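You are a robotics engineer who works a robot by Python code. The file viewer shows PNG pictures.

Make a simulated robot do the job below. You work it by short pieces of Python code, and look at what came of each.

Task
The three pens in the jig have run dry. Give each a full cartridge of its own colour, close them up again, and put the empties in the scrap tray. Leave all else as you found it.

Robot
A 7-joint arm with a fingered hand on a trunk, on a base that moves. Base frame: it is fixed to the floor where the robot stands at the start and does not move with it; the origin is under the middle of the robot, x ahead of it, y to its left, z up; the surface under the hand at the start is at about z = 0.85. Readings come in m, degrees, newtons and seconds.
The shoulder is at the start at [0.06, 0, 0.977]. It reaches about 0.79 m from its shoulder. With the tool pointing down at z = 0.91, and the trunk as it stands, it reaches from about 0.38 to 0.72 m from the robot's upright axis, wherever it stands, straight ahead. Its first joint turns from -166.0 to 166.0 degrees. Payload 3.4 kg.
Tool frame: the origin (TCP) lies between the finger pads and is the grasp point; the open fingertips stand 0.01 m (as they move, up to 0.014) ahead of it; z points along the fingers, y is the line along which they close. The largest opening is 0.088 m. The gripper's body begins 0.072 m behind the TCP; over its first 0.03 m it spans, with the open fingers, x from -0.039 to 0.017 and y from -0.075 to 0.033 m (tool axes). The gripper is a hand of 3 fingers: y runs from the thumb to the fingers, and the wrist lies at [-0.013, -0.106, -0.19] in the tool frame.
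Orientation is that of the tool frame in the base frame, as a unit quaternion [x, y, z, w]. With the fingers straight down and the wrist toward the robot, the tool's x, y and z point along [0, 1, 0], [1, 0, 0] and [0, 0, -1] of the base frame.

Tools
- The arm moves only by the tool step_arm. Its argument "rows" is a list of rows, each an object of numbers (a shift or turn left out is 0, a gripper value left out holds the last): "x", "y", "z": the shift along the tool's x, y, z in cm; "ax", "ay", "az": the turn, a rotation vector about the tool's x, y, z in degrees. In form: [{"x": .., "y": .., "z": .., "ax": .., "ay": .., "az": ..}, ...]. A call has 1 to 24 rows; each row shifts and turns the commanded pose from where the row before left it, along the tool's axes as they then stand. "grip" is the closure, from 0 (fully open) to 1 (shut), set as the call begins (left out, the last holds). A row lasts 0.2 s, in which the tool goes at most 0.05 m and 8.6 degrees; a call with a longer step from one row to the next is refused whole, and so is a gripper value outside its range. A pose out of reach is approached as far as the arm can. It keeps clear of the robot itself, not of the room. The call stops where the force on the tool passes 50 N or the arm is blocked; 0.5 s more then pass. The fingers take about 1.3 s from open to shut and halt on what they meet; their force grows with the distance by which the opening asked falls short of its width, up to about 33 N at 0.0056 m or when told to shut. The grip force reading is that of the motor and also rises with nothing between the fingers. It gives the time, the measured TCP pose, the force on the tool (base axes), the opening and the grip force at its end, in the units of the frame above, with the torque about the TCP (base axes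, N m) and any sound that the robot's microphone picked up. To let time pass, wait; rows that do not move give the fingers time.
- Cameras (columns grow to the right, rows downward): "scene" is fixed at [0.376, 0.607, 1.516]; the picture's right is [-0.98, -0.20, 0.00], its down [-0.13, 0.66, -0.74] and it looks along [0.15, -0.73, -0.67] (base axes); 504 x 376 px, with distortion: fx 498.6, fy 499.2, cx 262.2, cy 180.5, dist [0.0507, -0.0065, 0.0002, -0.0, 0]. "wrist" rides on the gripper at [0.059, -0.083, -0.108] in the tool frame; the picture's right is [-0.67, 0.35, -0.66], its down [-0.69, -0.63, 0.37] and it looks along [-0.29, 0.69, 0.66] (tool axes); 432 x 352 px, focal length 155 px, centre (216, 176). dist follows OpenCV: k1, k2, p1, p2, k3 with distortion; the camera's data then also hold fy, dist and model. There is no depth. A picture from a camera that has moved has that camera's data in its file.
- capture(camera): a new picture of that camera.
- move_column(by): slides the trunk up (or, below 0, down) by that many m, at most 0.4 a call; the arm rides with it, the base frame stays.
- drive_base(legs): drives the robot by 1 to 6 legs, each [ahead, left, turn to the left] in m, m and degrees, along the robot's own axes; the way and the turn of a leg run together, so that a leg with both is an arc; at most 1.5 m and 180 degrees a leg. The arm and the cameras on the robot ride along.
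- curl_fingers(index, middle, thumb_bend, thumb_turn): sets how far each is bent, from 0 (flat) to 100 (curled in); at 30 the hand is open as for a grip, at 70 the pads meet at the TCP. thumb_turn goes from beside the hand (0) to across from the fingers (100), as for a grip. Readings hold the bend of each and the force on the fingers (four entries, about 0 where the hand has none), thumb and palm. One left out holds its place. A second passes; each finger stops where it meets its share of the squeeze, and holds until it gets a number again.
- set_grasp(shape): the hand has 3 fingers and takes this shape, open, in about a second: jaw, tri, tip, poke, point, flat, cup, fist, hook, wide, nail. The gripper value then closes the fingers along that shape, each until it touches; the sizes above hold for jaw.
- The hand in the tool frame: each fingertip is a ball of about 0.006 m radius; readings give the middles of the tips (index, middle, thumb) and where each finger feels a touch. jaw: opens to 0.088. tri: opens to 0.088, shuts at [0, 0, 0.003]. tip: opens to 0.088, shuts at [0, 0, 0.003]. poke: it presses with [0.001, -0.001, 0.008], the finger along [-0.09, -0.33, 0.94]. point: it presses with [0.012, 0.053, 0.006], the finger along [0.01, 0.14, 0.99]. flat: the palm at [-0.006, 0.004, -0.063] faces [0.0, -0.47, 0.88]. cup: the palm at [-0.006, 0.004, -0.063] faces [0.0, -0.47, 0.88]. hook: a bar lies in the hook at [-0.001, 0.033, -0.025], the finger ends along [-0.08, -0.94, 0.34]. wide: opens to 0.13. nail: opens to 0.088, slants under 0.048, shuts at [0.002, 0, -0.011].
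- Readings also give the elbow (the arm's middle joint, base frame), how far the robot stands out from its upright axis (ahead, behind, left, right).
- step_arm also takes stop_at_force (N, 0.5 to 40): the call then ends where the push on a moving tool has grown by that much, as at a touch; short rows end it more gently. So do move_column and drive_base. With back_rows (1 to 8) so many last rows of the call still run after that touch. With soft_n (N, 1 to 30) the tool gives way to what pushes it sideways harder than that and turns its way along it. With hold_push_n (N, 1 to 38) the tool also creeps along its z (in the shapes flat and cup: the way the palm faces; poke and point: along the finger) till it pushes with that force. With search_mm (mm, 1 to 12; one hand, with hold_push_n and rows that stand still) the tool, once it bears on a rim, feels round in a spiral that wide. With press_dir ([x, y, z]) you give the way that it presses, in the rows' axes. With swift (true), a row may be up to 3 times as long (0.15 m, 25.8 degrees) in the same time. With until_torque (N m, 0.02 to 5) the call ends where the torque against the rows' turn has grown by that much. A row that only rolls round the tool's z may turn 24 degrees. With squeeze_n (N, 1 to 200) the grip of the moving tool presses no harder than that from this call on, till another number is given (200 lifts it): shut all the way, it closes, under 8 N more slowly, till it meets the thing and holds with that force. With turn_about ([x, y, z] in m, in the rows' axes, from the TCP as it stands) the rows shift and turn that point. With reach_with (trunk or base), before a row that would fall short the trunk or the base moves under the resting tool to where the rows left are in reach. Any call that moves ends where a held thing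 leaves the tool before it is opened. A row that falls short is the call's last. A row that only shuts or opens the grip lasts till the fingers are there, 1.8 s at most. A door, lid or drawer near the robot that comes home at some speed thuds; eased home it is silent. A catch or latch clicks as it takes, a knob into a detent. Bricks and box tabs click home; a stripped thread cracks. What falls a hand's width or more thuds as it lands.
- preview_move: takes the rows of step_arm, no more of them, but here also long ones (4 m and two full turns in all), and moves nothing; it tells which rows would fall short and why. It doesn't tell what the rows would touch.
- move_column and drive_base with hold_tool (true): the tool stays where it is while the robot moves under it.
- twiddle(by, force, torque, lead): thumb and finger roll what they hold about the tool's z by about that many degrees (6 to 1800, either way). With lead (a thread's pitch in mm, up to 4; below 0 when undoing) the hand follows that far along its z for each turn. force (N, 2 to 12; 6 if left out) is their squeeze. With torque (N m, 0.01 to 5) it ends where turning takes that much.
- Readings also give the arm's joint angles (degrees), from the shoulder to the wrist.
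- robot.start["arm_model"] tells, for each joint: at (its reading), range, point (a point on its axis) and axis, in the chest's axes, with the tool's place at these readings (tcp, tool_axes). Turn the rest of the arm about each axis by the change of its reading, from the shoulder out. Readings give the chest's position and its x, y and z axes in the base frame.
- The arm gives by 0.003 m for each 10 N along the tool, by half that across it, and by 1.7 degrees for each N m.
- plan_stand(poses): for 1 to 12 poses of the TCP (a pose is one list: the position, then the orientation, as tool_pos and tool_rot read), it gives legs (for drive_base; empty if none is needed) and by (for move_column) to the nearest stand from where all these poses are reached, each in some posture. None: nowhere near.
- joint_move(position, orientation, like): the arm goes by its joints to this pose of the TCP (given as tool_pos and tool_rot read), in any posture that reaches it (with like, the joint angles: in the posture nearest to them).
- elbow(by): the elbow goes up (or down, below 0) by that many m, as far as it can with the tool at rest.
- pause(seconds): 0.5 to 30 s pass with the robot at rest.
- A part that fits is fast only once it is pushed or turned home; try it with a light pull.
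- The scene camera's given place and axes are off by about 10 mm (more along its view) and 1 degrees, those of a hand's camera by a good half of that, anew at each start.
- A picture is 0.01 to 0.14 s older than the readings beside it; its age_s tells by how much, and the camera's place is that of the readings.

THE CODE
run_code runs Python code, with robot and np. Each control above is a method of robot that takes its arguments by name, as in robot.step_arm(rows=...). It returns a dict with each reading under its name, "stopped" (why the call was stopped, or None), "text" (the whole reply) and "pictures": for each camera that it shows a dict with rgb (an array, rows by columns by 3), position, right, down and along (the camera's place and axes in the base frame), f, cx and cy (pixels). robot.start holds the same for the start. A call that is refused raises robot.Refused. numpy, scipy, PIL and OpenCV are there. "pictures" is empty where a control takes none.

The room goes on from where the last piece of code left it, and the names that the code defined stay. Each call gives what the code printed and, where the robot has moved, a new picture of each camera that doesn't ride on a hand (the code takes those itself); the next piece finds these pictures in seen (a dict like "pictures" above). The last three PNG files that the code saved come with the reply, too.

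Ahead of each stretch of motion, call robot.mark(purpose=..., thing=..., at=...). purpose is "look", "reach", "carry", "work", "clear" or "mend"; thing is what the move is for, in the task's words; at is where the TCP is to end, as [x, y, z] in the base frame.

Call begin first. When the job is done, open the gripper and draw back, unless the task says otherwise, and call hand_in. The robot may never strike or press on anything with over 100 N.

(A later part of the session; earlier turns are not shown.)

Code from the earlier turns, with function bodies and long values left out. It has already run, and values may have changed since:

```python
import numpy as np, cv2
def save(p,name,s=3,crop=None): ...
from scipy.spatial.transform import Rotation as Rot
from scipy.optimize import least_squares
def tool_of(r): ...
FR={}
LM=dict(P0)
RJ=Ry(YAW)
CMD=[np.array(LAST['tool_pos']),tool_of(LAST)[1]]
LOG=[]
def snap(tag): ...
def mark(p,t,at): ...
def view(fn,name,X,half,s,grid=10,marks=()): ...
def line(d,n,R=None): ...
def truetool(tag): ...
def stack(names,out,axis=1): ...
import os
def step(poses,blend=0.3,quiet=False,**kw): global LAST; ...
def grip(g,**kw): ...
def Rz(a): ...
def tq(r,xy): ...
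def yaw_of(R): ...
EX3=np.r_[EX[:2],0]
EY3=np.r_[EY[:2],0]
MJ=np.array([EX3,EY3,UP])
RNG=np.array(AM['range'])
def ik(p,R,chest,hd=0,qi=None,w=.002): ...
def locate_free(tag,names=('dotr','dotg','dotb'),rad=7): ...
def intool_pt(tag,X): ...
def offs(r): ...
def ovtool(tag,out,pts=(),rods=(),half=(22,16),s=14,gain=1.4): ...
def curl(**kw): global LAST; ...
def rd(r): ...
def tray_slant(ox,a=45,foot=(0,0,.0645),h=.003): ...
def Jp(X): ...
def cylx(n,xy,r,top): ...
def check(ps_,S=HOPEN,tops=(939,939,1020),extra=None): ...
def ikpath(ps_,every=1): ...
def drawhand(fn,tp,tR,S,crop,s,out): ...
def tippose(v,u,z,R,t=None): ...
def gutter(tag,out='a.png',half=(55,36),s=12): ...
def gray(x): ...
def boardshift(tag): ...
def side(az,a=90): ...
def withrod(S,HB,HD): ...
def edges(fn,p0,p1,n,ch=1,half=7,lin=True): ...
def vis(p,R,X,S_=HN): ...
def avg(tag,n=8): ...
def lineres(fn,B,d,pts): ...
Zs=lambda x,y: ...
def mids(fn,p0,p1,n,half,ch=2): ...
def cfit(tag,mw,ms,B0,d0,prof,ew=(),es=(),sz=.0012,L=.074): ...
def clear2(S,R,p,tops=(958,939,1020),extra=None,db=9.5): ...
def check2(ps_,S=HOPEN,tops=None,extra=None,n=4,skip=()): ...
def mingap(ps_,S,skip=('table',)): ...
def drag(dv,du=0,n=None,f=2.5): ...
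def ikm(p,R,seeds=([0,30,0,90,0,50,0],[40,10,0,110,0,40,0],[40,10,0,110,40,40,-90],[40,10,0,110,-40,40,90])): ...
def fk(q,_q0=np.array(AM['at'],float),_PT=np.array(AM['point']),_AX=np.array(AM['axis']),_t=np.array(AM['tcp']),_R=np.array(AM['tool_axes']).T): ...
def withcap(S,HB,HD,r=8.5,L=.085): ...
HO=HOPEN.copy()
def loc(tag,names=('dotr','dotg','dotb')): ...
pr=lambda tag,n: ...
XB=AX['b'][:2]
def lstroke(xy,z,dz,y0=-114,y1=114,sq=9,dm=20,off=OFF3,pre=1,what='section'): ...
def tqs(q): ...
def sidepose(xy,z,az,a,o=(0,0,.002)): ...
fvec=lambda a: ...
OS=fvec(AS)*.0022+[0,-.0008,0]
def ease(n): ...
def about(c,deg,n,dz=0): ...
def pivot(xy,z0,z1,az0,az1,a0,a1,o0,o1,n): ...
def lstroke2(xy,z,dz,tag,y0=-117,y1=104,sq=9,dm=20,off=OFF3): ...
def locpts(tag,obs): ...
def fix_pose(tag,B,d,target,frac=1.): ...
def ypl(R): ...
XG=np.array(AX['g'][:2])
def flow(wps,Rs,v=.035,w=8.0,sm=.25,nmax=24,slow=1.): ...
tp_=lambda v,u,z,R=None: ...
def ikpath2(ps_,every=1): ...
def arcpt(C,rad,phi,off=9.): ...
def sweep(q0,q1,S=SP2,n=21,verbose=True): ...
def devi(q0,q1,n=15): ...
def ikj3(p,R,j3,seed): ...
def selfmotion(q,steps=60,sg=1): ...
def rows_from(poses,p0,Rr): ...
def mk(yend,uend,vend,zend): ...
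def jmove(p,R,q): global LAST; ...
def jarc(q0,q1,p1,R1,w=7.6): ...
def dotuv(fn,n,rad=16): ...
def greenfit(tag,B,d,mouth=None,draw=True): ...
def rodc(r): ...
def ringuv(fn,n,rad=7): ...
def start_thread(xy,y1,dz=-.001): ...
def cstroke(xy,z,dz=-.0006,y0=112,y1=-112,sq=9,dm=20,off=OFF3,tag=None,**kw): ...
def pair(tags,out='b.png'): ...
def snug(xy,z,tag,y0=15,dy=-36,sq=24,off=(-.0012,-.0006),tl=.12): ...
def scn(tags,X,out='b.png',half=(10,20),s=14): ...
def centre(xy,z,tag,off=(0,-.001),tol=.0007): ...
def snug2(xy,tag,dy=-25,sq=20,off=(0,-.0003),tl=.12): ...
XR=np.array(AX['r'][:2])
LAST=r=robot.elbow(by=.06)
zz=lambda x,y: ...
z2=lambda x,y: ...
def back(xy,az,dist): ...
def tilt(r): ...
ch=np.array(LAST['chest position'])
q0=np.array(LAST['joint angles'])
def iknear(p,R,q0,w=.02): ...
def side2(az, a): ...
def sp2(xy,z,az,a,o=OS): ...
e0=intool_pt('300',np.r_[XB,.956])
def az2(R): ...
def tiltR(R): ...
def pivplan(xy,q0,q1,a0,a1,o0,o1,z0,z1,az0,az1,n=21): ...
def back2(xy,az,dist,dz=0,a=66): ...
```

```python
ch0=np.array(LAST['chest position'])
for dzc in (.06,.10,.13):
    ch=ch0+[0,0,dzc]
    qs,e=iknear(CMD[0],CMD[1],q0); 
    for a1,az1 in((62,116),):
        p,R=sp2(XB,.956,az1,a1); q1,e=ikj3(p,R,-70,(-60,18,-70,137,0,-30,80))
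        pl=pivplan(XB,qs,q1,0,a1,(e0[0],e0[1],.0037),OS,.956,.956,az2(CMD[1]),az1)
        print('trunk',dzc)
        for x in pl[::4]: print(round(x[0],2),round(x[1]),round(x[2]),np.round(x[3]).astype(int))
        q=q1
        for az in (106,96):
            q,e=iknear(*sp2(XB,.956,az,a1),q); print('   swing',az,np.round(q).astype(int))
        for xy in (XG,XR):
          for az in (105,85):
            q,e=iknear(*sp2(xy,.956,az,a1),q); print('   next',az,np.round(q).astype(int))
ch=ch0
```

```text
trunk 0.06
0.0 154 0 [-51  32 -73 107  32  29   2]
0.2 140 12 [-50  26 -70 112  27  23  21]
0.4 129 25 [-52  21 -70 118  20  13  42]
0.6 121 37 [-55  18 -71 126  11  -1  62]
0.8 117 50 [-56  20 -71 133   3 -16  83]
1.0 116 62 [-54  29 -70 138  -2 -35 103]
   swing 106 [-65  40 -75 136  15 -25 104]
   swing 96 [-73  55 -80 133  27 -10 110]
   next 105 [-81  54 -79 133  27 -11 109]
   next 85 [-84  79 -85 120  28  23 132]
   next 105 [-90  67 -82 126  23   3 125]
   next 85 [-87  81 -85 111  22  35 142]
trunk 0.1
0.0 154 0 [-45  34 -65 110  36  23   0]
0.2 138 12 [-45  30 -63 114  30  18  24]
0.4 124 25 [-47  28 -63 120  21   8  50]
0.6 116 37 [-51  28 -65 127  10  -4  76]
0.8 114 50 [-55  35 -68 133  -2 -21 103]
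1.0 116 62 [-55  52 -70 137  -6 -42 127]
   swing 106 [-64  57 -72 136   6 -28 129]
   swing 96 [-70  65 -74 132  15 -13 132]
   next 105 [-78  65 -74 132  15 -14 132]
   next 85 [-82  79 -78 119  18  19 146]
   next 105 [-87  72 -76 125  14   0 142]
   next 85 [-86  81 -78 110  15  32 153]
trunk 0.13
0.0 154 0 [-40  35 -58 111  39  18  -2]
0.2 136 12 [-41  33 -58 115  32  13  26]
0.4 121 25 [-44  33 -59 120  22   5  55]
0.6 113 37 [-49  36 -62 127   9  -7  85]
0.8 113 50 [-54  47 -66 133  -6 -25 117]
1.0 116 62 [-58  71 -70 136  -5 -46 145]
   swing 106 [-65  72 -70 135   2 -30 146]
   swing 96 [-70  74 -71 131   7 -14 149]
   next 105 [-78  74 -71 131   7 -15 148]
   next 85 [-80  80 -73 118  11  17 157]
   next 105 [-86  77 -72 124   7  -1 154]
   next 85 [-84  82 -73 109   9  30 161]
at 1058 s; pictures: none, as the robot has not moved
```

```python
ch=ch0
for j3 in (-30,-15,0):
    qs,e=ikj3(CMD[0],CMD[1],j3,(0,10,j3,101,-10,33,35))
    for a1,az1 in((64,118),):
        p,R=sp2(XB,.956,az1,a1); q1,e=ikj3(p,R,j3,(0,2,j3,137,0,-30,80))
        pl=pivplan(XB,qs,q1,0,a1,(e0[0],e0[1],.0037),OS,.956,.956,az2(CMD[1]),az1)
        print('j3',j3,'elbow z',np.round(fk(qs)[2][3]+ch,3))
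        for x in pl[::2]: print(round(x[0],2),round(x[1]),round(x[2]),np.round(x[3]).astype(int))
for r in LOG:
    if 'elbow' in r['text'] and r.get('clock') and 'went' in r['text']: pass
print([ (r['clock'],np.round(r['joint angles']).astype(int).tolist(),r['elbow']) for r in LOG[395:441:5]])
```

```text
j3 -30 elbow z [0.248 0.038 1.225]
0.0 153 0 [-18  11 -30 101 -18  37  38]
0.1 150 6 [-18   9 -30 103 -14  34  40]
0.2 146 13 [-17   7 -31 106 -11  30  43]
0.3 142 19 [-16   5 -31 110  -8  25  46]
0.4 139 26 [-16   3 -32 114  -6  20  48]
0.5 136 32 [-15   1 -32 118  -3  14  51]
0.6 133 38 [-15  -1 -32 122  -1   7  53]
0.7 129 45 [-14  -2 -32 126   2  -1  55]
0.8 126 51 [-14  -2 -31 130   6  -9  58]
0.9 122 58 [-14  -1 -31 134   9 -18  61]
1.0 118 64 [-15   0 -30 137  13 -27  64]
j3 -15 elbow z [0.246 0.028 1.226]
0.0 153 0 [ -5  10 -15 101 -22  38  41]
0.1 150 6 [ -4   8 -15 103 -18  35  43]
0.2 146 13 [ -3   6 -16 107 -15  30  46]
0.3 142 19 [ -2   4 -16 110 -12  26  48]
0.4 139 26 [ -1   2 -17 114  -8  20  50]
0.5 136 32 [  0   1 -17 118  -5  14  53]
0.6 132 38 [  0  -1 -17 122  -2   7  55]
0.7 129 45 [  1  -1 -17 126   2  -1  57]
0.8 125 51 [  1  -2 -17 130   5  -9  59]
0.9 122 58 [  0  -1 -16 134   9 -18  61]
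1.0 118 64 [  0   0 -15 137  13 -27  64]
j3 0 elbow z [0.245 0.019 1.226]
0.0 153 0 [  9   9   0 101 -26  39  44]
0.1 150 6 [ 10   8   0 103 -22  35  46]
0.2 146 13 [ 11   6  -1 107 -18  31  48]
0.3 142 19 [ 12   4  -2 110 -14  26  50]
0.4 139 26 [ 13   2  -2 114 -10  20  52]
0.5 136 32 [ 14   1  -2 118  -7  14  54]
0.6 132 38 [ 15  -1  -2 122  -3   7  56]
0.7 129 45 [ 15  -1  -2 126   1  -1  58]
0.8 125 51 [ 15  -2  -2 130   5  -9  60]
0.9 122 58 [ 15  -1  -1 134   9 -18  62]
1.0 118 64 [ 15   0   0 137  13 -27  64]
[(898.2, [-19, 8, -44, 121, 54, 53, -104], [0.238, 0.0269, 1.2317]), (909.8, [-36, 63, -72, 41, 22, 107, 98], [0.3803, 0.1433, 1.0827]), (923.9, [1, 50, -18, 42, 47, 105, -112], [0.3918, 0.0153, 1.1176]), (940.3, [1, 49, -16, 44, 46, 104, -112], [0.386, 0.0145, 1.1207]), (954.4, [-33, 62, -64, 38, 17, 111, 106], [0.3868, 0.1311, 1.085]), (968.6, [2, 47, -15, 47, 45, 101, -110], [0.3831, 0.0125, 1.1298]), (979.5, [-57, -34, -76, 134, 4, 50, -86], [0.1227, -0.1071, 1.1945]), (989.1, [-15, 28, -54, 89, 64, 72, -90], [0.315, 0.0361, 1.1931]), (1006.3, [11, 52, -34, 42, 57, 112, -120], [0.3848, -0.0335, 1.1107]), (1020.3, [-27, 70, -92, 50, 37, 107, 90], [0.4019, 0.11, 1.0661])]
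at 1058 s; pictures: none, as the robot has not moved
```

```python
pB,RB=sp2(XB,.956,118,64)
mark('reach',"blue pen's section",pB)
r=robot.elbow(by=.04); LAST=r; LOG.append(r); print(r['joint angles'],r['elbow'],r['tool_pos'],r['wrist_force'],r['chest position'])
ch=np.array(r['chest position'])
snap('301'); loc('301'); e0=intool_pt('301',np.r_[XB,.956])
print(CMD[0],FR['w301']['d'][:3])
```

```text
[-31.8, 13.0, -45.6, 101.1, -10.1, 36.2, 31.6] [0.251, 0.0527, 1.2236] [0.6398, -0.08, 0.9596] [-0.5, 0.6, 0.3] [0.1105, 0.0304, 0.9745]
['dotg', 'dotb'] 301 d [-2.2 -0.5 -0.1 -0.1  0.2  0. ] cost 1.9 [ 0.6376 -0.0805  0.9595]
in tool [-3.3 -1.1  3.5]
[ 0.6402 -0.0798  0.9597] [-0.0022 -0.0005 -0.0001]
at 1059 s; pictures: scene
```

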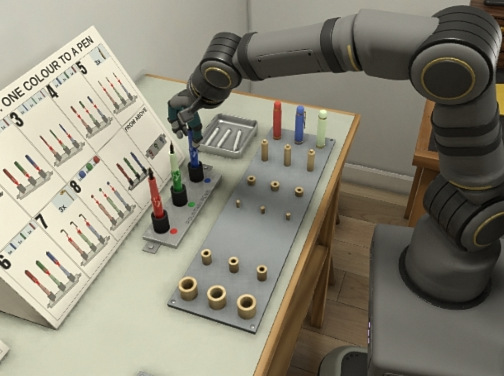

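```python
q0=np.array(LAST['joint angles'])
q1,e=ikj3(pB,RB,-45,(-30,2,-45,137,10,-27,64))
o0=CMD[1].T@(np.r_[XB,.956]-CMD[0])
azs=az2(CMD[1])
ps=[sp2(XB,.956,azs+(118-azs)*s,64*s,o0*(1-min(1,s*2))+OS*min(1,s*2)) for s in ease(12)]
check2(ps,HO,n=3); ikpath2(ps,every=3)
rw=rows_from(ps,*CMD); print(max(np.linalg.norm([x['ax'],x['ay'],x['az']]) for x in rw))
r=step(ps,grip=.66,squeeze_n=25); print(r['joint angles'],r['elbow'])
snap('302'); loc('302'); intool_pt('302',np.r_[XB,.956]); save(FR['w302']['p'],'b.png',2)
```

```text
[(6.1, 'pen2', [-9, 19, 2], 10), (35.8, 'pen1', [0, -31, -7], 11), (47.1, 'sock2', [-9, 19, 2], 11)]
0 [-31  12 -46 102  -8  35  32] 0.0
3 [-30   7 -47 109  -2  26  39] 0.0
6 [-29  -1 -46 123  -6   6  59] 0.1
9 [-19  -1 -35 134  11 -18  59] 0.0
11 [-20   0 -35 137  13 -27  64] 0.0
8.336356503205414
t 1062.3 pos [ 0.6278 -0.086   0.9558] cmd [ 0.6319 -0.0844  0.9571] rot [ 51.  -42.4 -56. ] F [0.3, -0.2, -0.2] M [0.01, -0.04, 0.02] gap 0.0298 gf 0.0 ff [0.1, 0.1, 0.2, 0.0, 0.0, 0.0] stopped None {}
[1.4, -0.7, -14.3, 137.5, 12.3, -25.6, 64.8] [0.2016, 0.0217, 1.2343]
['dotg', 'dotb'] 302 d [ 0.3  0.8 -0.3  0.3 -0.1 -0.3] cost 0.9 [ 0.6281 -0.0852  0.9555]
in tool [ 3.6 -0.4  6.2]
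at 1062 s; pictures: scene, b.png
```

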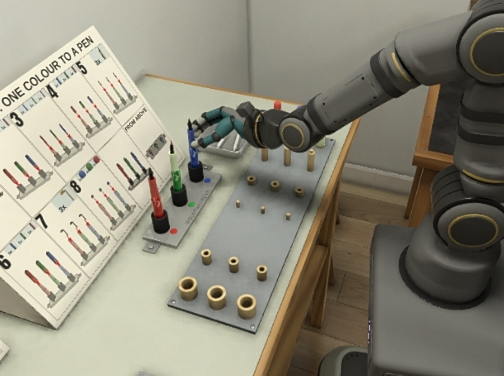

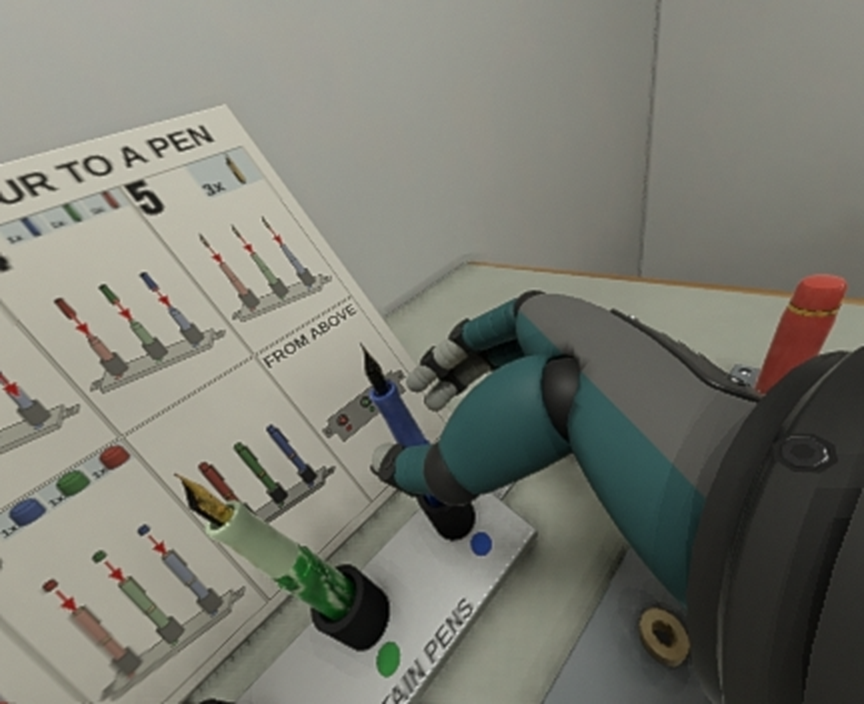

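```python
print(LAST['text']); print(FR['w302']['tp'], CMD[0])
snap('303'); loc('303'); intool_pt('303',np.r_[XB,.956])
view('w303','b.png',np.r_[XB,.975],(30,35),10)
```

```text
clock: 1062.3
tool_pos: [0.6278, -0.086, 0.9558]
tool_rot: [0.841, 0.132, 0.517, -0.091]
wrist_force: [0.3, -0.2, -0.2]
moment: [0.01, -0.04, 0.02]
finger_gap: 0.0298
grasp_force: 0.0
shape: jaw
bend: [57.0, 56.0, 57.0, 100.0]
finger forces: [0.1, 0.1, 0.2, 0.0, 0.0, 0.0]
fingertips: [[0.0045, 0.0209, 0.0028], [-0.0082, 0.0209, 0.004], [0.0001, -0.0211, 0.0037]]
joint angles: [1.4, -0.7, -14.3, 137.5, 12.3, -25.6, 64.8]
elbow: [0.2016, 0.0217, 1.2343]
joints allow a turn about the tool's z of: [10.0, -290.0]
trunk travel left (down, up): [-0.448, 0.142]
robot x, y, heading: [0.1118, 0.0324, -0.3]
stands out: [0.539, 0.264, 0.267, 0.267]
chest position: [0.1103, 0.0304, 0.9743]
chest axes: [[1.0, 0.0001, 0.0005], [-0.0001, 1.0, -0.0004], [-0.0005, 0.0004, 1.0]]
[ 0.6278 -0.086   0.9558] [ 0.6319 -0.0844  0.9571]
['dotg', 'dotb'] 303 d [ 0.3  0.8 -0.2  0.3 -0.1 -0.4] cost 0.9 [ 0.6281 -0.0852  0.9556]
in tool [ 3.6 -0.4  6.2]
b.png w303 (160, 160, 220, 230) 10
at 1062 s; pictures: b.png
```

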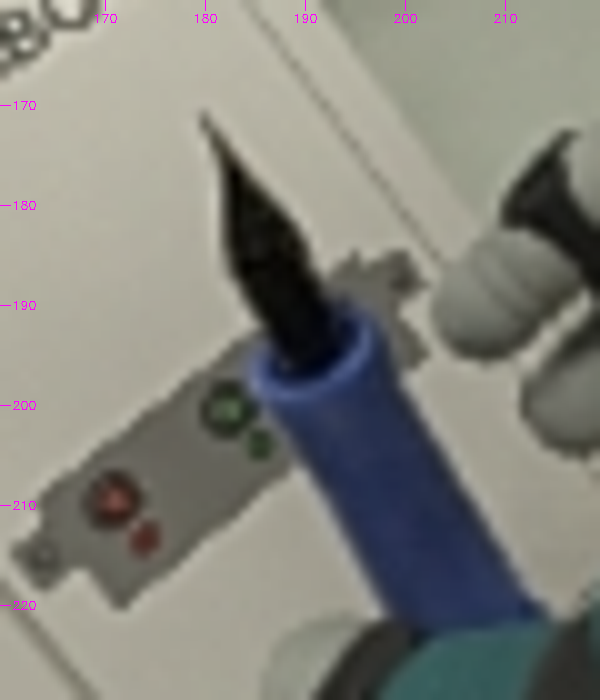

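```python
def sideerr(tag,xy):
    tp,tR=truetool(tag); f=tR[:,2].copy(); f[2]=0; f/=np.linalg.norm(f); y=tR[:,1]; d=np.r_[xy,tp[2]]-tp
    print('pen ahead %.1f (want 2), y %.1f (want -0.7), z %.1f'%(d@f*1000,d@y*1000,tp[2]*1000)); return (d@f-.002)*f+(d@y+.0007)*y
dl=sideerr('303',XB)
r=step(line(dl*.75,2),grip=.76,blend=0)
snap('304'); loc('304'); dl=sideerr('304',XB)
```

```text
pen ahead 7.1 (want 2), y -0.4 (want -0.7), z 955.6
t 1063.3 pos [ 0.6309 -0.0849  0.9561] cmd [ 0.6356 -0.0834  0.9571] rot [ 50.9 -42.2 -55.8] F [0.1, 1.4, 1.0] M [0.0, 0.01, 0.0] gap 0.0192 gf 0.0 ff [0.3, 0.0, 0.0, 0.1, 1.7, 0.0] stopped None {}
['dotg', 'dotb'] 304 d [-1.1  1.9 -1.   0.3  0.1 -0.4] cost 3.8 [ 0.6298 -0.083   0.9551]
pen ahead 4.8 (want 2), y 1.2 (want -0.7), z 955.1
at 1063 s; pictures: scene
```

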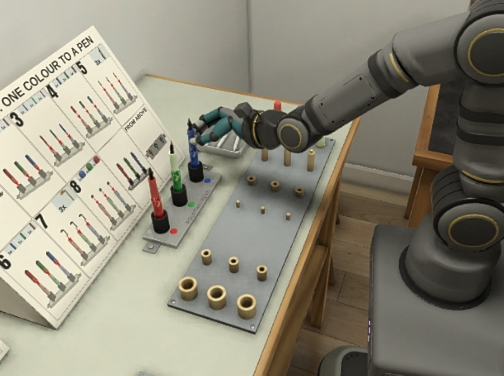

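```python
rd(LAST); print(LAST['joint angles'])
snap('305'); loc('305'); sideerr('305',XB)
view('w305','b.png',np.r_[XB,.96],(45,45),8); scn(['303','305'],np.r_[XB,.955],'a.png',(22,32),10)
```

```text
t 1063.3 bend [67.0, 65.0, 63.0, 100.0] ff [0.3, 0.0, 0.0, 0.1, 1.7, 0.0] F [0.1, 1.4, 1.0] tips [[5.5, 10.9, 2.2], [-9.6, 13.0, 1.4], [0.7, -10.6, 1.2]] touch [None, None, [1.5, -5.7, 2.5]] None 
[1.2, -0.1, -14.1, 136.8, 12.9, -25.6, 64.5]
['dotg', 'dotb'] 305 d [-1.1  1.9 -1.1  0.3  0.1 -0.4] cost 3.8 [ 0.6298 -0.083   0.955 ]
pen ahead 4.8 (want 2), y 1.2 (want -0.7), z 955.0
b.png w305 (155, 161, 245, 251) 8
at 1063 s; pictures: b.png, a.png
```

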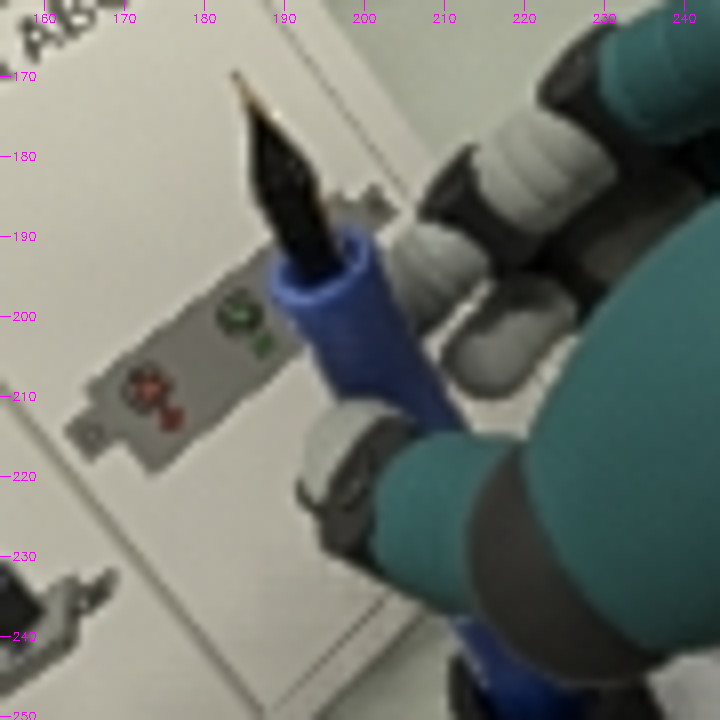

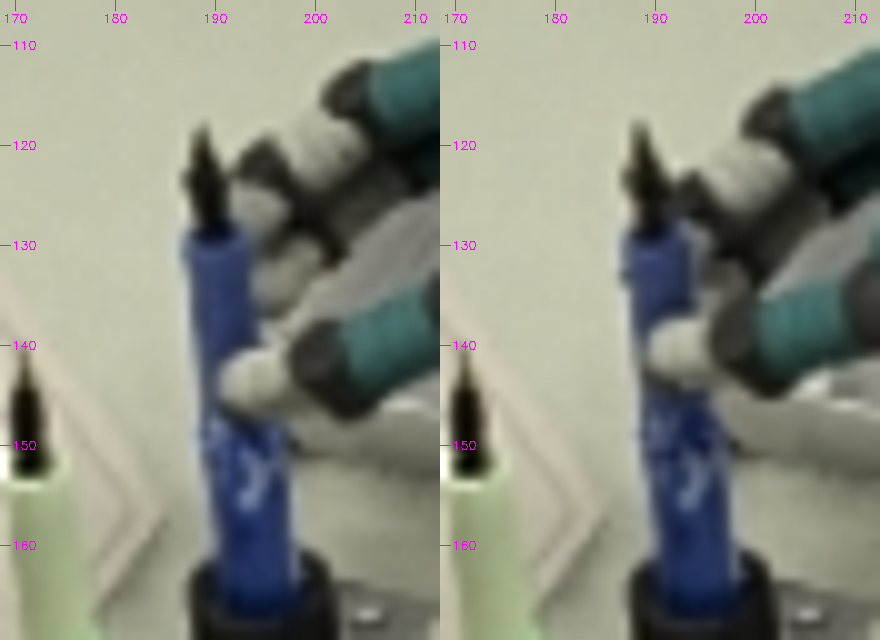

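```python
f=CMD[1][:,2].copy(); f[2]=0; f/=np.linalg.norm(f)
r=step(line(f*.003,2),blend=0,quiet=True); rd(r); print(r['tool_pos'])
snap('306'); loc('306'); sideerr('306',XB)
```

```text
t 1064.1 bend [60.0, 60.0, 61.0, 100.0] ff [0.0, 0.1, 0.0, 0.1, 0.0, 0.1] F [0.0, -0.2, -0.5] tips [[4.8, 16.1, 4.2], [-9.1, 16.5, 3.0], [0.8, -16.7, 3.0]] touch [] None 
[0.6339, -0.0838, 0.9573]
['dotg', 'dotb'] 306 d [ 0.5  0.7 -0.8  0.2 -0.2 -0.4] cost 2.3 [ 0.6344 -0.0831  0.9565]
pen ahead 0.5 (want 2), y -0.4 (want -0.7), z 956.5
at 1064 s; pictures: scene
```

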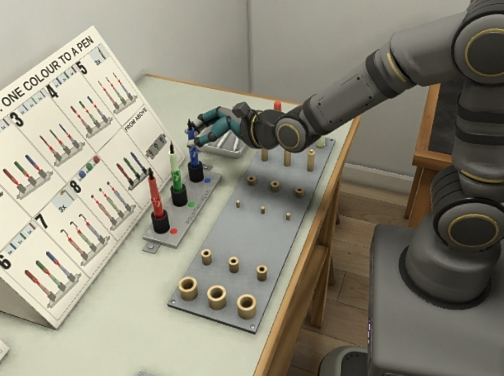

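```python
tp,tR=truetool('306'); CMD[0]=tp.copy()
mark('work',"blue pen's section (tighten)",tp)
r=grip(1.0,quiet=True,squeeze_n=25); rd(r); print(tq(r,XB))
snap('307')
ps=about(XB,-20,9)
r=step(ps,blend=0,until_torque=.12); rd(r); print(tq(r,XB),'az',az2(tool_of(r)[1]),r['joint angles'])
snap('308'); loc('308')
view('w307','t0.png',np.r_[XB,.975],(30,35),8); view('w308','t1.png',np.r_[XB,.975],(30,35),8); stack(['t0.png','t1.png'],'b.png'); os.remove('t0.png'); os.remove('t1.png')
scn(['306','307','308'],np.r_[XB,.965],'a.png',(16,32),10)
```

```text
t 1065.5 bend [71.0, 67.0, 67.0, 100.0] ff [12.7, 8.2, 0.1, 0.1, 20.4, 0.0] F [4.9, 3.4, 0.3] tips [[4.7, 4.4, 1.5], [-8.1, 10.1, 3.0], [0.6, -8.6, 1.9]] touch [[4.7, 4.3, -1.8], [-9.0, 6.0, 2.1], [0.4, -5.9, -1.1]] None 
('torque about pen -0.032', 'F tool', array([ 2.8, -1.7,  5. ]), 'pen in tool', array([-0.9, -0.9]))
t 1068.0 pos [ 0.6425 -0.084   0.9563] cmd [ 0.6342 -0.083   0.9565] rot [ 43.6 -52.2 -73. ] F [14.1, 0.4, 1.8] M [-0.1, 0.05, -0.03] gap 0.0046 gf 24.6 ff [11.3, 7.5, 0.0, 0.1, 18.9, 0.0] stopped None {}
t 1068.0 bend [72.0, 69.0, 68.0, 100.0] ff [11.3, 7.5, 0.0, 0.1, 18.9, 0.0] F [14.1, 0.4, 1.8] tips [[3.9, 1.4, 1.3], [-9.9, 7.8, 2.0], [2.7, -3.7, 1.2]] touch [[4.2, 5.0, -5.6], [-9.9, 4.6, 0.8], [1.0, -5.3, -5.7]] None 
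('torque about pen -0.007', 'F tool', array([ 8. , -0.7, 11.7]), 'pen in tool', array([-3.6, -1.3])) az 98.1478090059108 [-6.6, 4.9, -7.6, 130.9, 67.5, -40.4, 29.7]
['dotb'] 308 d [ 0.1  2.5 -0.3  0.2 -0.  -0.1] cost 2.1 [ 0.6426 -0.0815  0.956 ]
t0.png w307 (170, 162, 230, 232) 8
t1.png w308 (175, 160, 235, 230) 8
at 1068 s; pictures: scene, b.png, a.png
```

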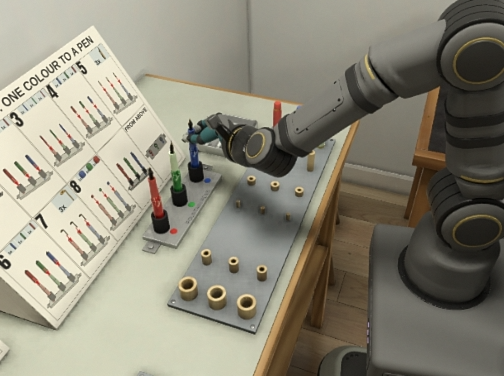

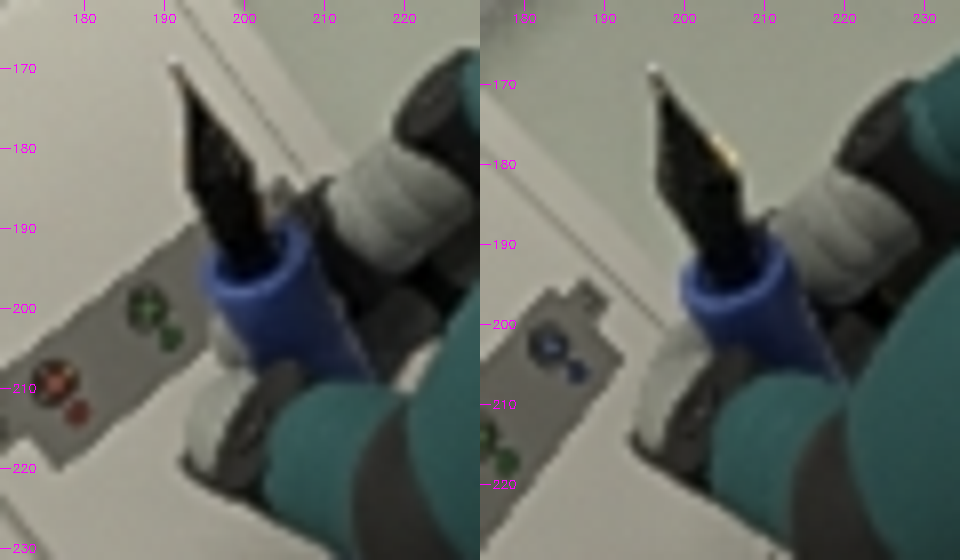

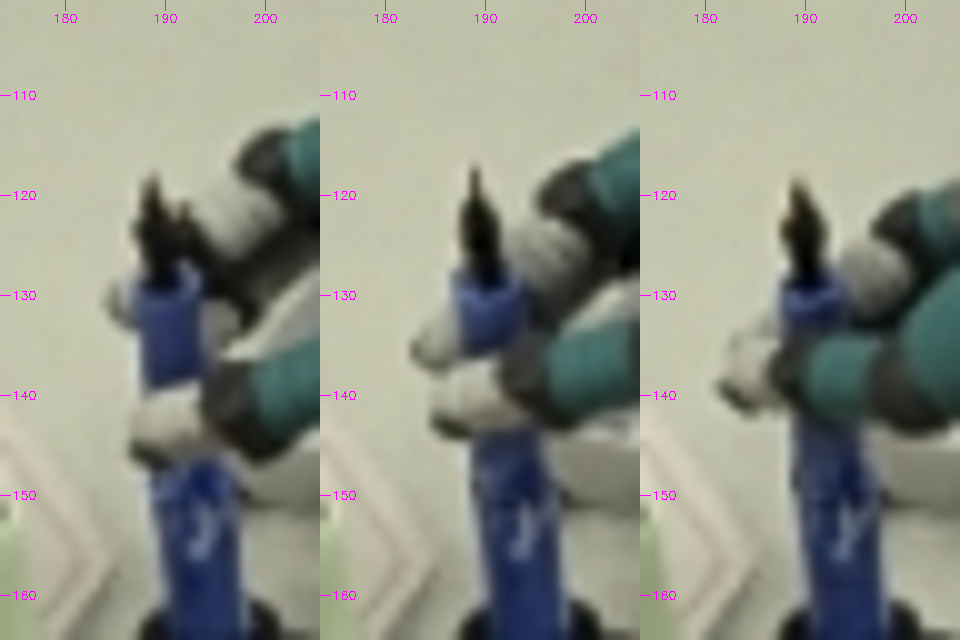

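```python
def meanFM(n=12):
    F=[];M=[]
    for i in range(n):
        r=robot.capture(camera='wrist')
        if 'wrist_force' not in r: print(r.keys()); return None
        F.append(r['wrist_force']); M.append(r['moment'])
    print(r['clock'],'F',np.round(np.mean(F,0),2),np.round(np.std(F,0),2),'M',np.round(np.mean(M,0),3),np.round(np.std(M,0),3),r['tool_pos']); return np.mean(F,0),np.mean(M,0),r
x=meanFM(6)
```

```text
dict_keys(['stopped', 'text', 'taken', 'pictures'])
at 1068 s; pictures: none, as the robot has not moved
```

```python
def meanFM(n=3):
    global LAST
    F=[];M=[]
    for i in range(n):
        r=robot.pause(seconds=.5); LAST=r; F.append(r.get('mean force',r['wrist_force'])); M.append(r['moment'])
    print(r['clock'],'F',np.round(F,1).tolist(),'M',np.round(M,2).tolist(),r['tool_pos']); return np.mean(F,0),np.mean(M,0),r
F,M,r=meanFM(3); rd(r)
snap('309'); loc('309'); sideerr('309',XB)
tp,tR=truetool('309'); rel=XB-tp[:2]; print('torque about pen',M[2]-(rel[0]*F[1]-rel[1]*F[0]))
```

```text
1069.5 F [[15.2, -0.7, 2.3], [16.0, -0.3, 3.2], [16.8, -0.7, 4.0]] M [[-0.15, 0.02, 0.02], [-0.14, 0.06, -0.01], [-0.13, 0.09, -0.02]] [0.6424, -0.0837, 0.9564]
t 1069.5 bend [73.0, 69.0, 68.0, 100.0] ff [12.7, 7.8, 0.0, 0.0, 19.8, 0.1] F [15.4, -0.3, 2.7] tips [[4.6, -0.6, 0.6], [-10.6, 8.1, 1.7], [1.0, -4.5, -0.3]] touch [[4.3, 3.7, -7.7], [-12.0, 5.7, -0.5], [-0.3, -5.0, -7.4]] None 
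['dotb'] 309 d [ 0.3  0.9 -0.2  0.2 -0.1 -0.1] cost 0.5 [ 0.6427 -0.0828  0.9562]
pen ahead -7.9 (want 2), y -0.1 (want -0.7), z 956.2
torque about pen -0.0040467113395144146
at 1070 s; pictures: scene
```

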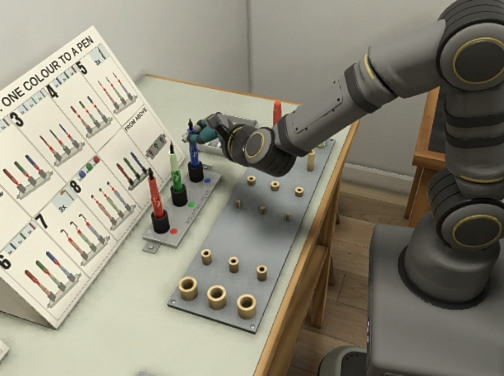

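```python
mark('clear',"blue pen's section",CMD[0])
r=grip(.70,quiet=True); rd(r); print(r['tool_pos'],r['finger_gap'])
snap('310'); loc('310'); sideerr('310',XB)
scn(['300','303','306','310'],np.r_[XB,.965],'a.png',(12,38),10)
view('w303','t0.png',np.r_[XB,.98],(22,25),12); view('w310','t1.png',np.r_[XB,.98],(22,25),12); stack(['t0.png','t1.png'],'b.png'); os.remove('t0.png'); os.remove('t1.png')
```

```text
t 1072.6 bend [58.0, 58.0, 56.0, 100.0] ff [0.0, 0.0, 0.0, 0.0, 0.0, 0.0] F [0.2, -0.3, -0.1] tips [[4.9, 18.9, 4.2], [-8.6, 20.2, 4.1], [-0.5, -20.0, 2.0]] touch [] None 
[0.6459, -0.0813, 0.9575] 0.027
['dotb'] 310 d [ 0.1  2.2 -0.3  0.2 -0.1 -0.1] cost 1.7 [ 0.646  -0.0791  0.9572]
pen ahead -11.2 (want 2), y 3.7 (want -0.7), z 957.2
t0.png w303 (166, 166, 210, 216) 12
t1.png w310 (186, 164, 230, 214) 12
at 1073 s; pictures: scene, a.png, b.png
```

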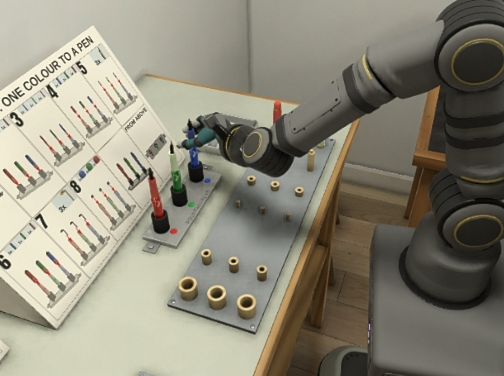

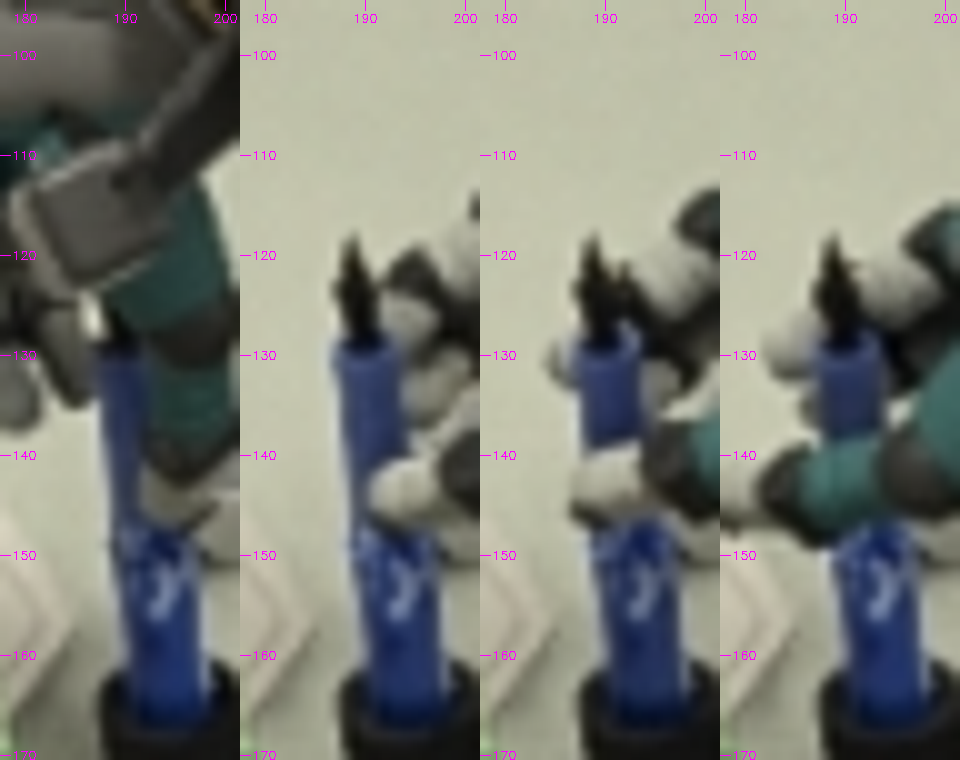

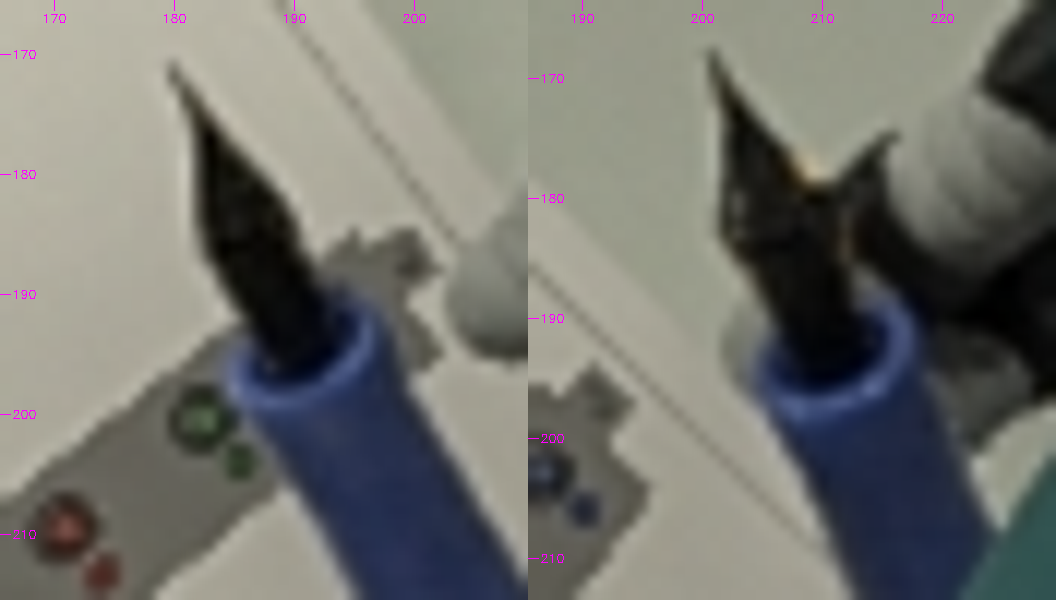

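```python
for r_ in LOG[-5:]: print(r_['clock'],r_['tool_pos'],r_['wrist_force'])
r=robot.pause(seconds=.5) if False else None
tp,tR=truetool('310'); CMD[0]=tp.copy()
OS2=np.array([.44*.003,-.0007,.9*.003])
o0=CMD[1].T@(np.r_[XB,tp[2]]-tp); az0=az2(CMD[1]); print(o0,az0)
mark('mend',"blue pen's section",sp2(XB,.956,114,64,OS2)[0])
ps=[sp2(XB,tp[2]+(.956-tp[2])*s,az0+(114-az0)*s,64,o0*(1-s)+OS2*s) for s in ease(5)]
check2(ps,HO,n=3)
r=step(ps,grip=.72,blend=0); print(r['joint angles'])
snap('311'); loc('311'); sideerr('311',XB)
```

```text
1063.3 [0.6309, -0.0849, 0.9561] [0.1, 1.4, 1.0]
1064.1 [0.6339, -0.0838, 0.9573] [0.0, -0.2, -0.5]
1065.5 [0.6369, -0.0828, 0.957] [4.9, 3.4, 0.3]
1068.0 [0.6425, -0.084, 0.9563] [14.1, 0.4, 1.8]
1072.6 [0.6459, -0.0813, 0.9575] [0.2, -0.3, -0.1]
[-0.0049  0.0037 -0.01  ] 98.0
[(3.2, 'pen2', [-9, 19, 2], 1), (20.0, 'pen1', [0, -31, -7], 0), (45.5, 'sock2', [-9, 19, 2], 3)]
t 1074.2 pos [ 0.621  -0.0899  0.9554] cmd [ 0.632 -0.084  0.956] rot [ 49.8 -44.8 -59.5] F [-0.2, -0.1, -0.7] M [0.01, -0.02, -0.02] gap 0.0259 gf 0.1 ff [0.0, 0.0, 0.0, 0.0, 0.0, 0.0] stopped None {}
[-0.3, -1.7, -13.8, 138.9, 25.0, -27.7, 55.6]
['dotg', 'dotb'] 311 d [-0.1  0.2 -0.7  0.2 -0.  -0.5] cost 1.8 [ 0.6209 -0.0897  0.9547]
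pen ahead 15.2 (want 2), y -3.5 (want -0.7), z 954.7
at 1074 s; pictures: scene
```

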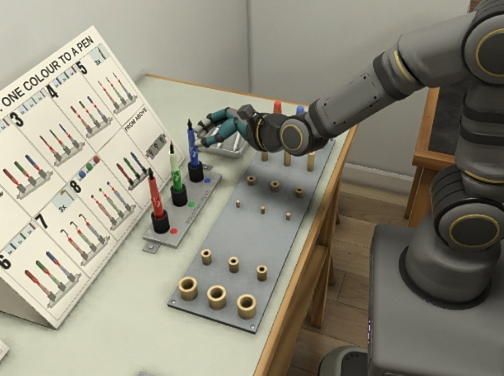

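```python
tp,tR=truetool('311'); CMD[0]=tp.copy()
pT,RT=sp2(XB,.956,114,64,OS2)
mark('reach',"blue pen's section",pT)
r=step(line(pT-CMD[0],3),blend=0); print(r['joint angles'])
snap('312'); loc('312'); sideerr('312',XB)
```

```text
t 1075.3 pos [ 0.6319 -0.0843  0.9583] cmd [ 0.632 -0.084  0.956] rot [ 49.8 -44.6 -59.4] F [-0.8, 0.7, 0.0] M [-0.03, -0.03, 0.0] gap 0.0259 gf 0.2 ff [0.1, 0.0, 0.1, 0.0, 0.1, 0.0] stopped None {}
[-1.0, 0.0, -12.9, 136.7, 28.3, -27.5, 53.5]
['dotg', 'dotb'] 312 d [-0.3  0.4 -1.2  0.2  0.  -0.4] cost 2.3 [ 0.6316 -0.0839  0.9571]
pen ahead 3.4 (want 2), y -0.5 (want -0.7), z 957.1
at 1075 s; pictures: scene
```

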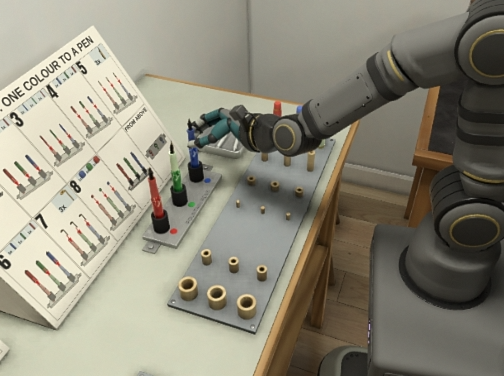

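```python
avg('312',6)
def firm(xy,tag,deg=-26,n=6,sq=20,tl=.12,thing="pen's section"):
    mark('work',thing+' (tighten)',CMD[0])
    r=grip(1.0,quiet=True,squeeze_n=sq); rd(r); print(r['tool_pos'],r['moment'])
    if np.linalg.norm(r['wrist_force'])<6:
        r=step(about(xy,deg,n),blend=0,until_torque=tl,quiet=True); rd(r); print(r['tool_pos'],r['moment'],tq(r,xy)[0],'az',round(az2(tool_of(r)[1]),1))
    snap(tag+'a')
    mark('clear',thing,CMD[0])
    r=grip(.70,quiet=True); print(r['tool_pos'],r['wrist_force'],r.get('heard',''))
    snap(tag); loc(tag); sideerr(tag,xy)
firm(XB,'313',thing="blue pen's section")
avg('313',6)
scn(['312','313a','313'],np.r_[XB,.975],'a.png',(12,24),14)
for i,t in enumerate(('312','313a','313')): view('w'+t,'t%d.png'%i,np.r_[XB,.98],(18,25),10)
stack(['t0.png','t1.png','t2.png'],'b.png'); [os.remove('t%d.png'%i) for i in range(3)]
```

```text
t 1076.9 bend [69.0, 68.0, 66.0, 100.0] ff [11.8, 7.6, 0.0, 0.0, 17.9, 0.0] F [1.3, 0.0, 0.8] tips [[4.8, 8.4, 2.3], [-10.5, 9.4, 2.4], [-0.1, -10.1, 2.9]] touch [[5.3, 5.9, 2.4], [-9.2, 6.6, 3.5], [-0.2, -6.0, 1.7]] None 
[0.6334, -0.0842, 0.959] [-0.06, 0.01, -0.01]
t 1079.4 bend [68.0, 67.0, 66.0, 100.0] ff [12.8, 7.6, 0.1, 0.0, 18.2, 0.0] F [1.1, 0.0, 2.1] tips [[4.8, 8.4, 2.3], [-9.4, 10.3, 3.2], [0.2, -8.6, 2.1]] touch [[5.5, 6.2, 1.7], [-9.1, 8.1, 4.0], [0.3, -6.0, 1.5]] None 
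[0.6327, -0.0831, 0.9581] [-0.04, 0.01, 0.03] torque about pen 0.031 az 88.0
[0.6329, -0.0828, 0.9578] [-0.4, 0.8, 0.2] 
['dotb'] 313 d [-0.7  2.1 -0.5  0.2  0.1 -0. ] cost 2.1 [ 0.6322 -0.0807  0.9573]
pen ahead 2.9 (want 2), y 1.4 (want -0.7), z 957.3
t0.png w312 (175, 166, 211, 216) 10
t1.png w313a (177, 168, 213, 218) 10
t2.png w313 (176, 166, 212, 216) 10
at 1081 s; pictures: scene, a.png, b.png
```

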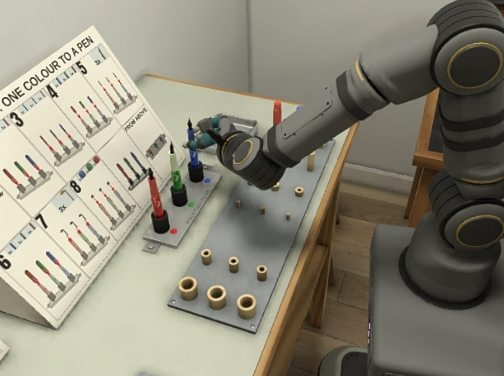

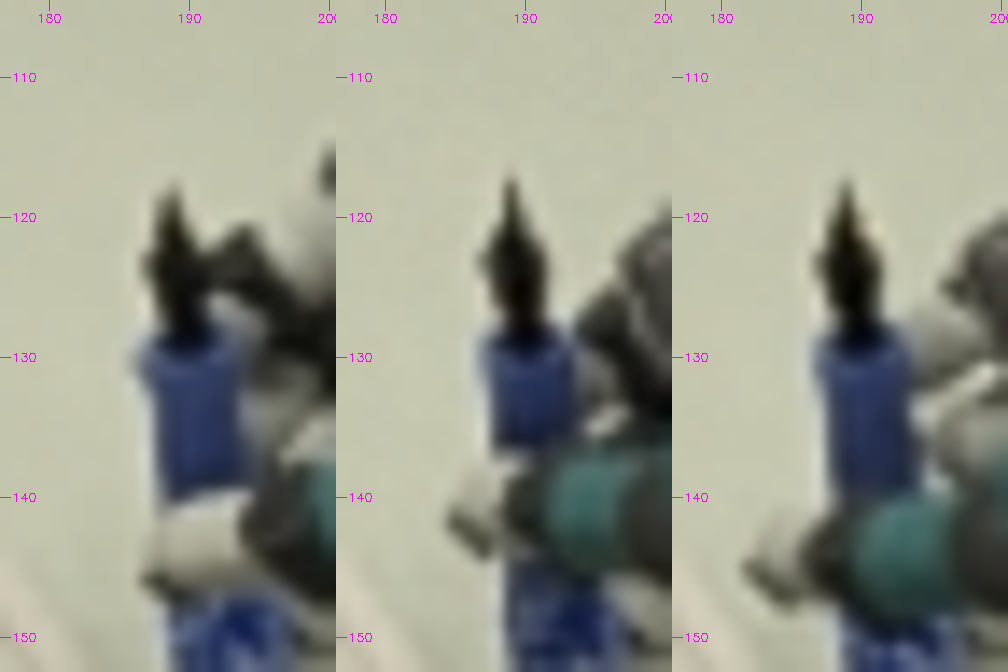

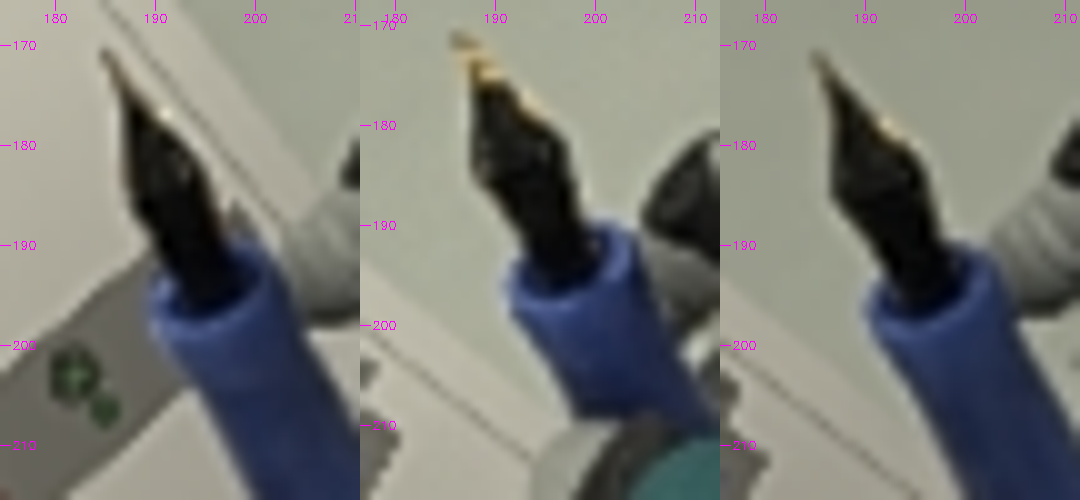

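```python
print(list(LM.keys()))
print({k:np.round(LM[k],4).tolist() for k in LM if k.startswith('kp')})
for i,r_ in enumerate(LOG):
    tp,tR=tool_of(r_)
    if tp[1]<-.2 and tp[0]<.52 and tp[2]<1.0: print(i,r_['clock'],r_['tool_pos'],round(yaw_of(tR)),round(tilt(r_),1),r_['finger_gap'],r_['wrist_force'],np.round(r_['joint angles']).astype(int),r_['robot x, y, heading'],(r_['stopped'] or '')[:20],r_.get('heard',''))
avg('313',6)
view('s313','a.png',[.455,-.231,.91],(45,35),10)
```

```text
['ring1', 'ring2', 'ring3', 'cg', 'cr', 'cb', 'sp1', 'sp2', 'sp3', 'sr3', 'tp1', 'tp2', 'kp1', 'kp3', 'screw3', 'dotr', 'dotg', 'dotb', 'jscrew', 'topr', 'jscrew2', 'kp2', 'screw1', 'screw2', 'screw4', 'sr1', 'sr2', 'topb', 'topg', 'tp3']
{'kp1': [0.5009, -0.2411, 0.8784], 'kp3': [0.4065, -0.225, 0.8784], 'kp2': [0.4537, -0.233, 0.8784]}
8 19.6 [0.5021, -0.2415, 0.9444] 0 3.7 0.0083 [-0.1, -0.5, 0.1] [ 21  16 -16  98  33  34 -49] [0.003, 0.0019, -0.1]  
9 22.2 [0.502, -0.2394, 0.9119] 0 3.7 0.0091 [0.4, 0.7, 1.5] [ 23  18 -13 101  38  29 -54] [0.003, 0.0019, -0.1] stopped in row 9: th 
10 23.6 [0.5018, -0.2397, 0.9117] 0 3.7 0.0342 [-0.8, 0.4, 0.3] [ 23  18 -13 101  38  29 -54] [0.003, 0.0019, -0.1]  
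53 103.3 [0.4045, -0.2248, 0.9443] 0 2.2 0.0101 [0.5, 0.8, -0.5] [ 14  -2 -28 119  32  34 -56] [0.003, 0.0019, -0.1]  
54 106.1 [0.4093, -0.2201, 0.9125] 0 2.2 0.0105 [-0.2, -0.6, 0.5] [ 14   1 -28 122  40  29 -63] [0.003, 0.0019, -0.1] stopped in row 11: t 
55 107.7 [0.4095, -0.2202, 0.9124] 0 2.2 0.0323 [0.1, -0.7, -0.2] [ 14   1 -28 122  40  29 -63] [0.003, 0.0019, -0.1]  
267 590.1 [0.4496, -0.2324, 0.9433] -75 1.2 0.0097 [0.4, -0.3, 0.0] [ 30  -7  -1 122 -41  46  77] [0.1118, 0.0324, -0.3]  
268 592.9 [0.4539, -0.2323, 0.9123] -75 1.4 0.0097 [-0.1, 0.5, 1.6] [ 31  -3  -1 125 -45  42  83] [0.1118, 0.0324, -0.3] stopped in row 10: t 
269 594.2 [0.4535, -0.2322, 0.9121] -75 1.4 0.0288 [0.4, -0.6, 0.7] [ 31  -3  -1 125 -45  42  83] [0.1118, 0.0325, -0.3]  
a.png s313 (253, 86, 343, 156) 10
at 1081 s; pictures: a.png
```

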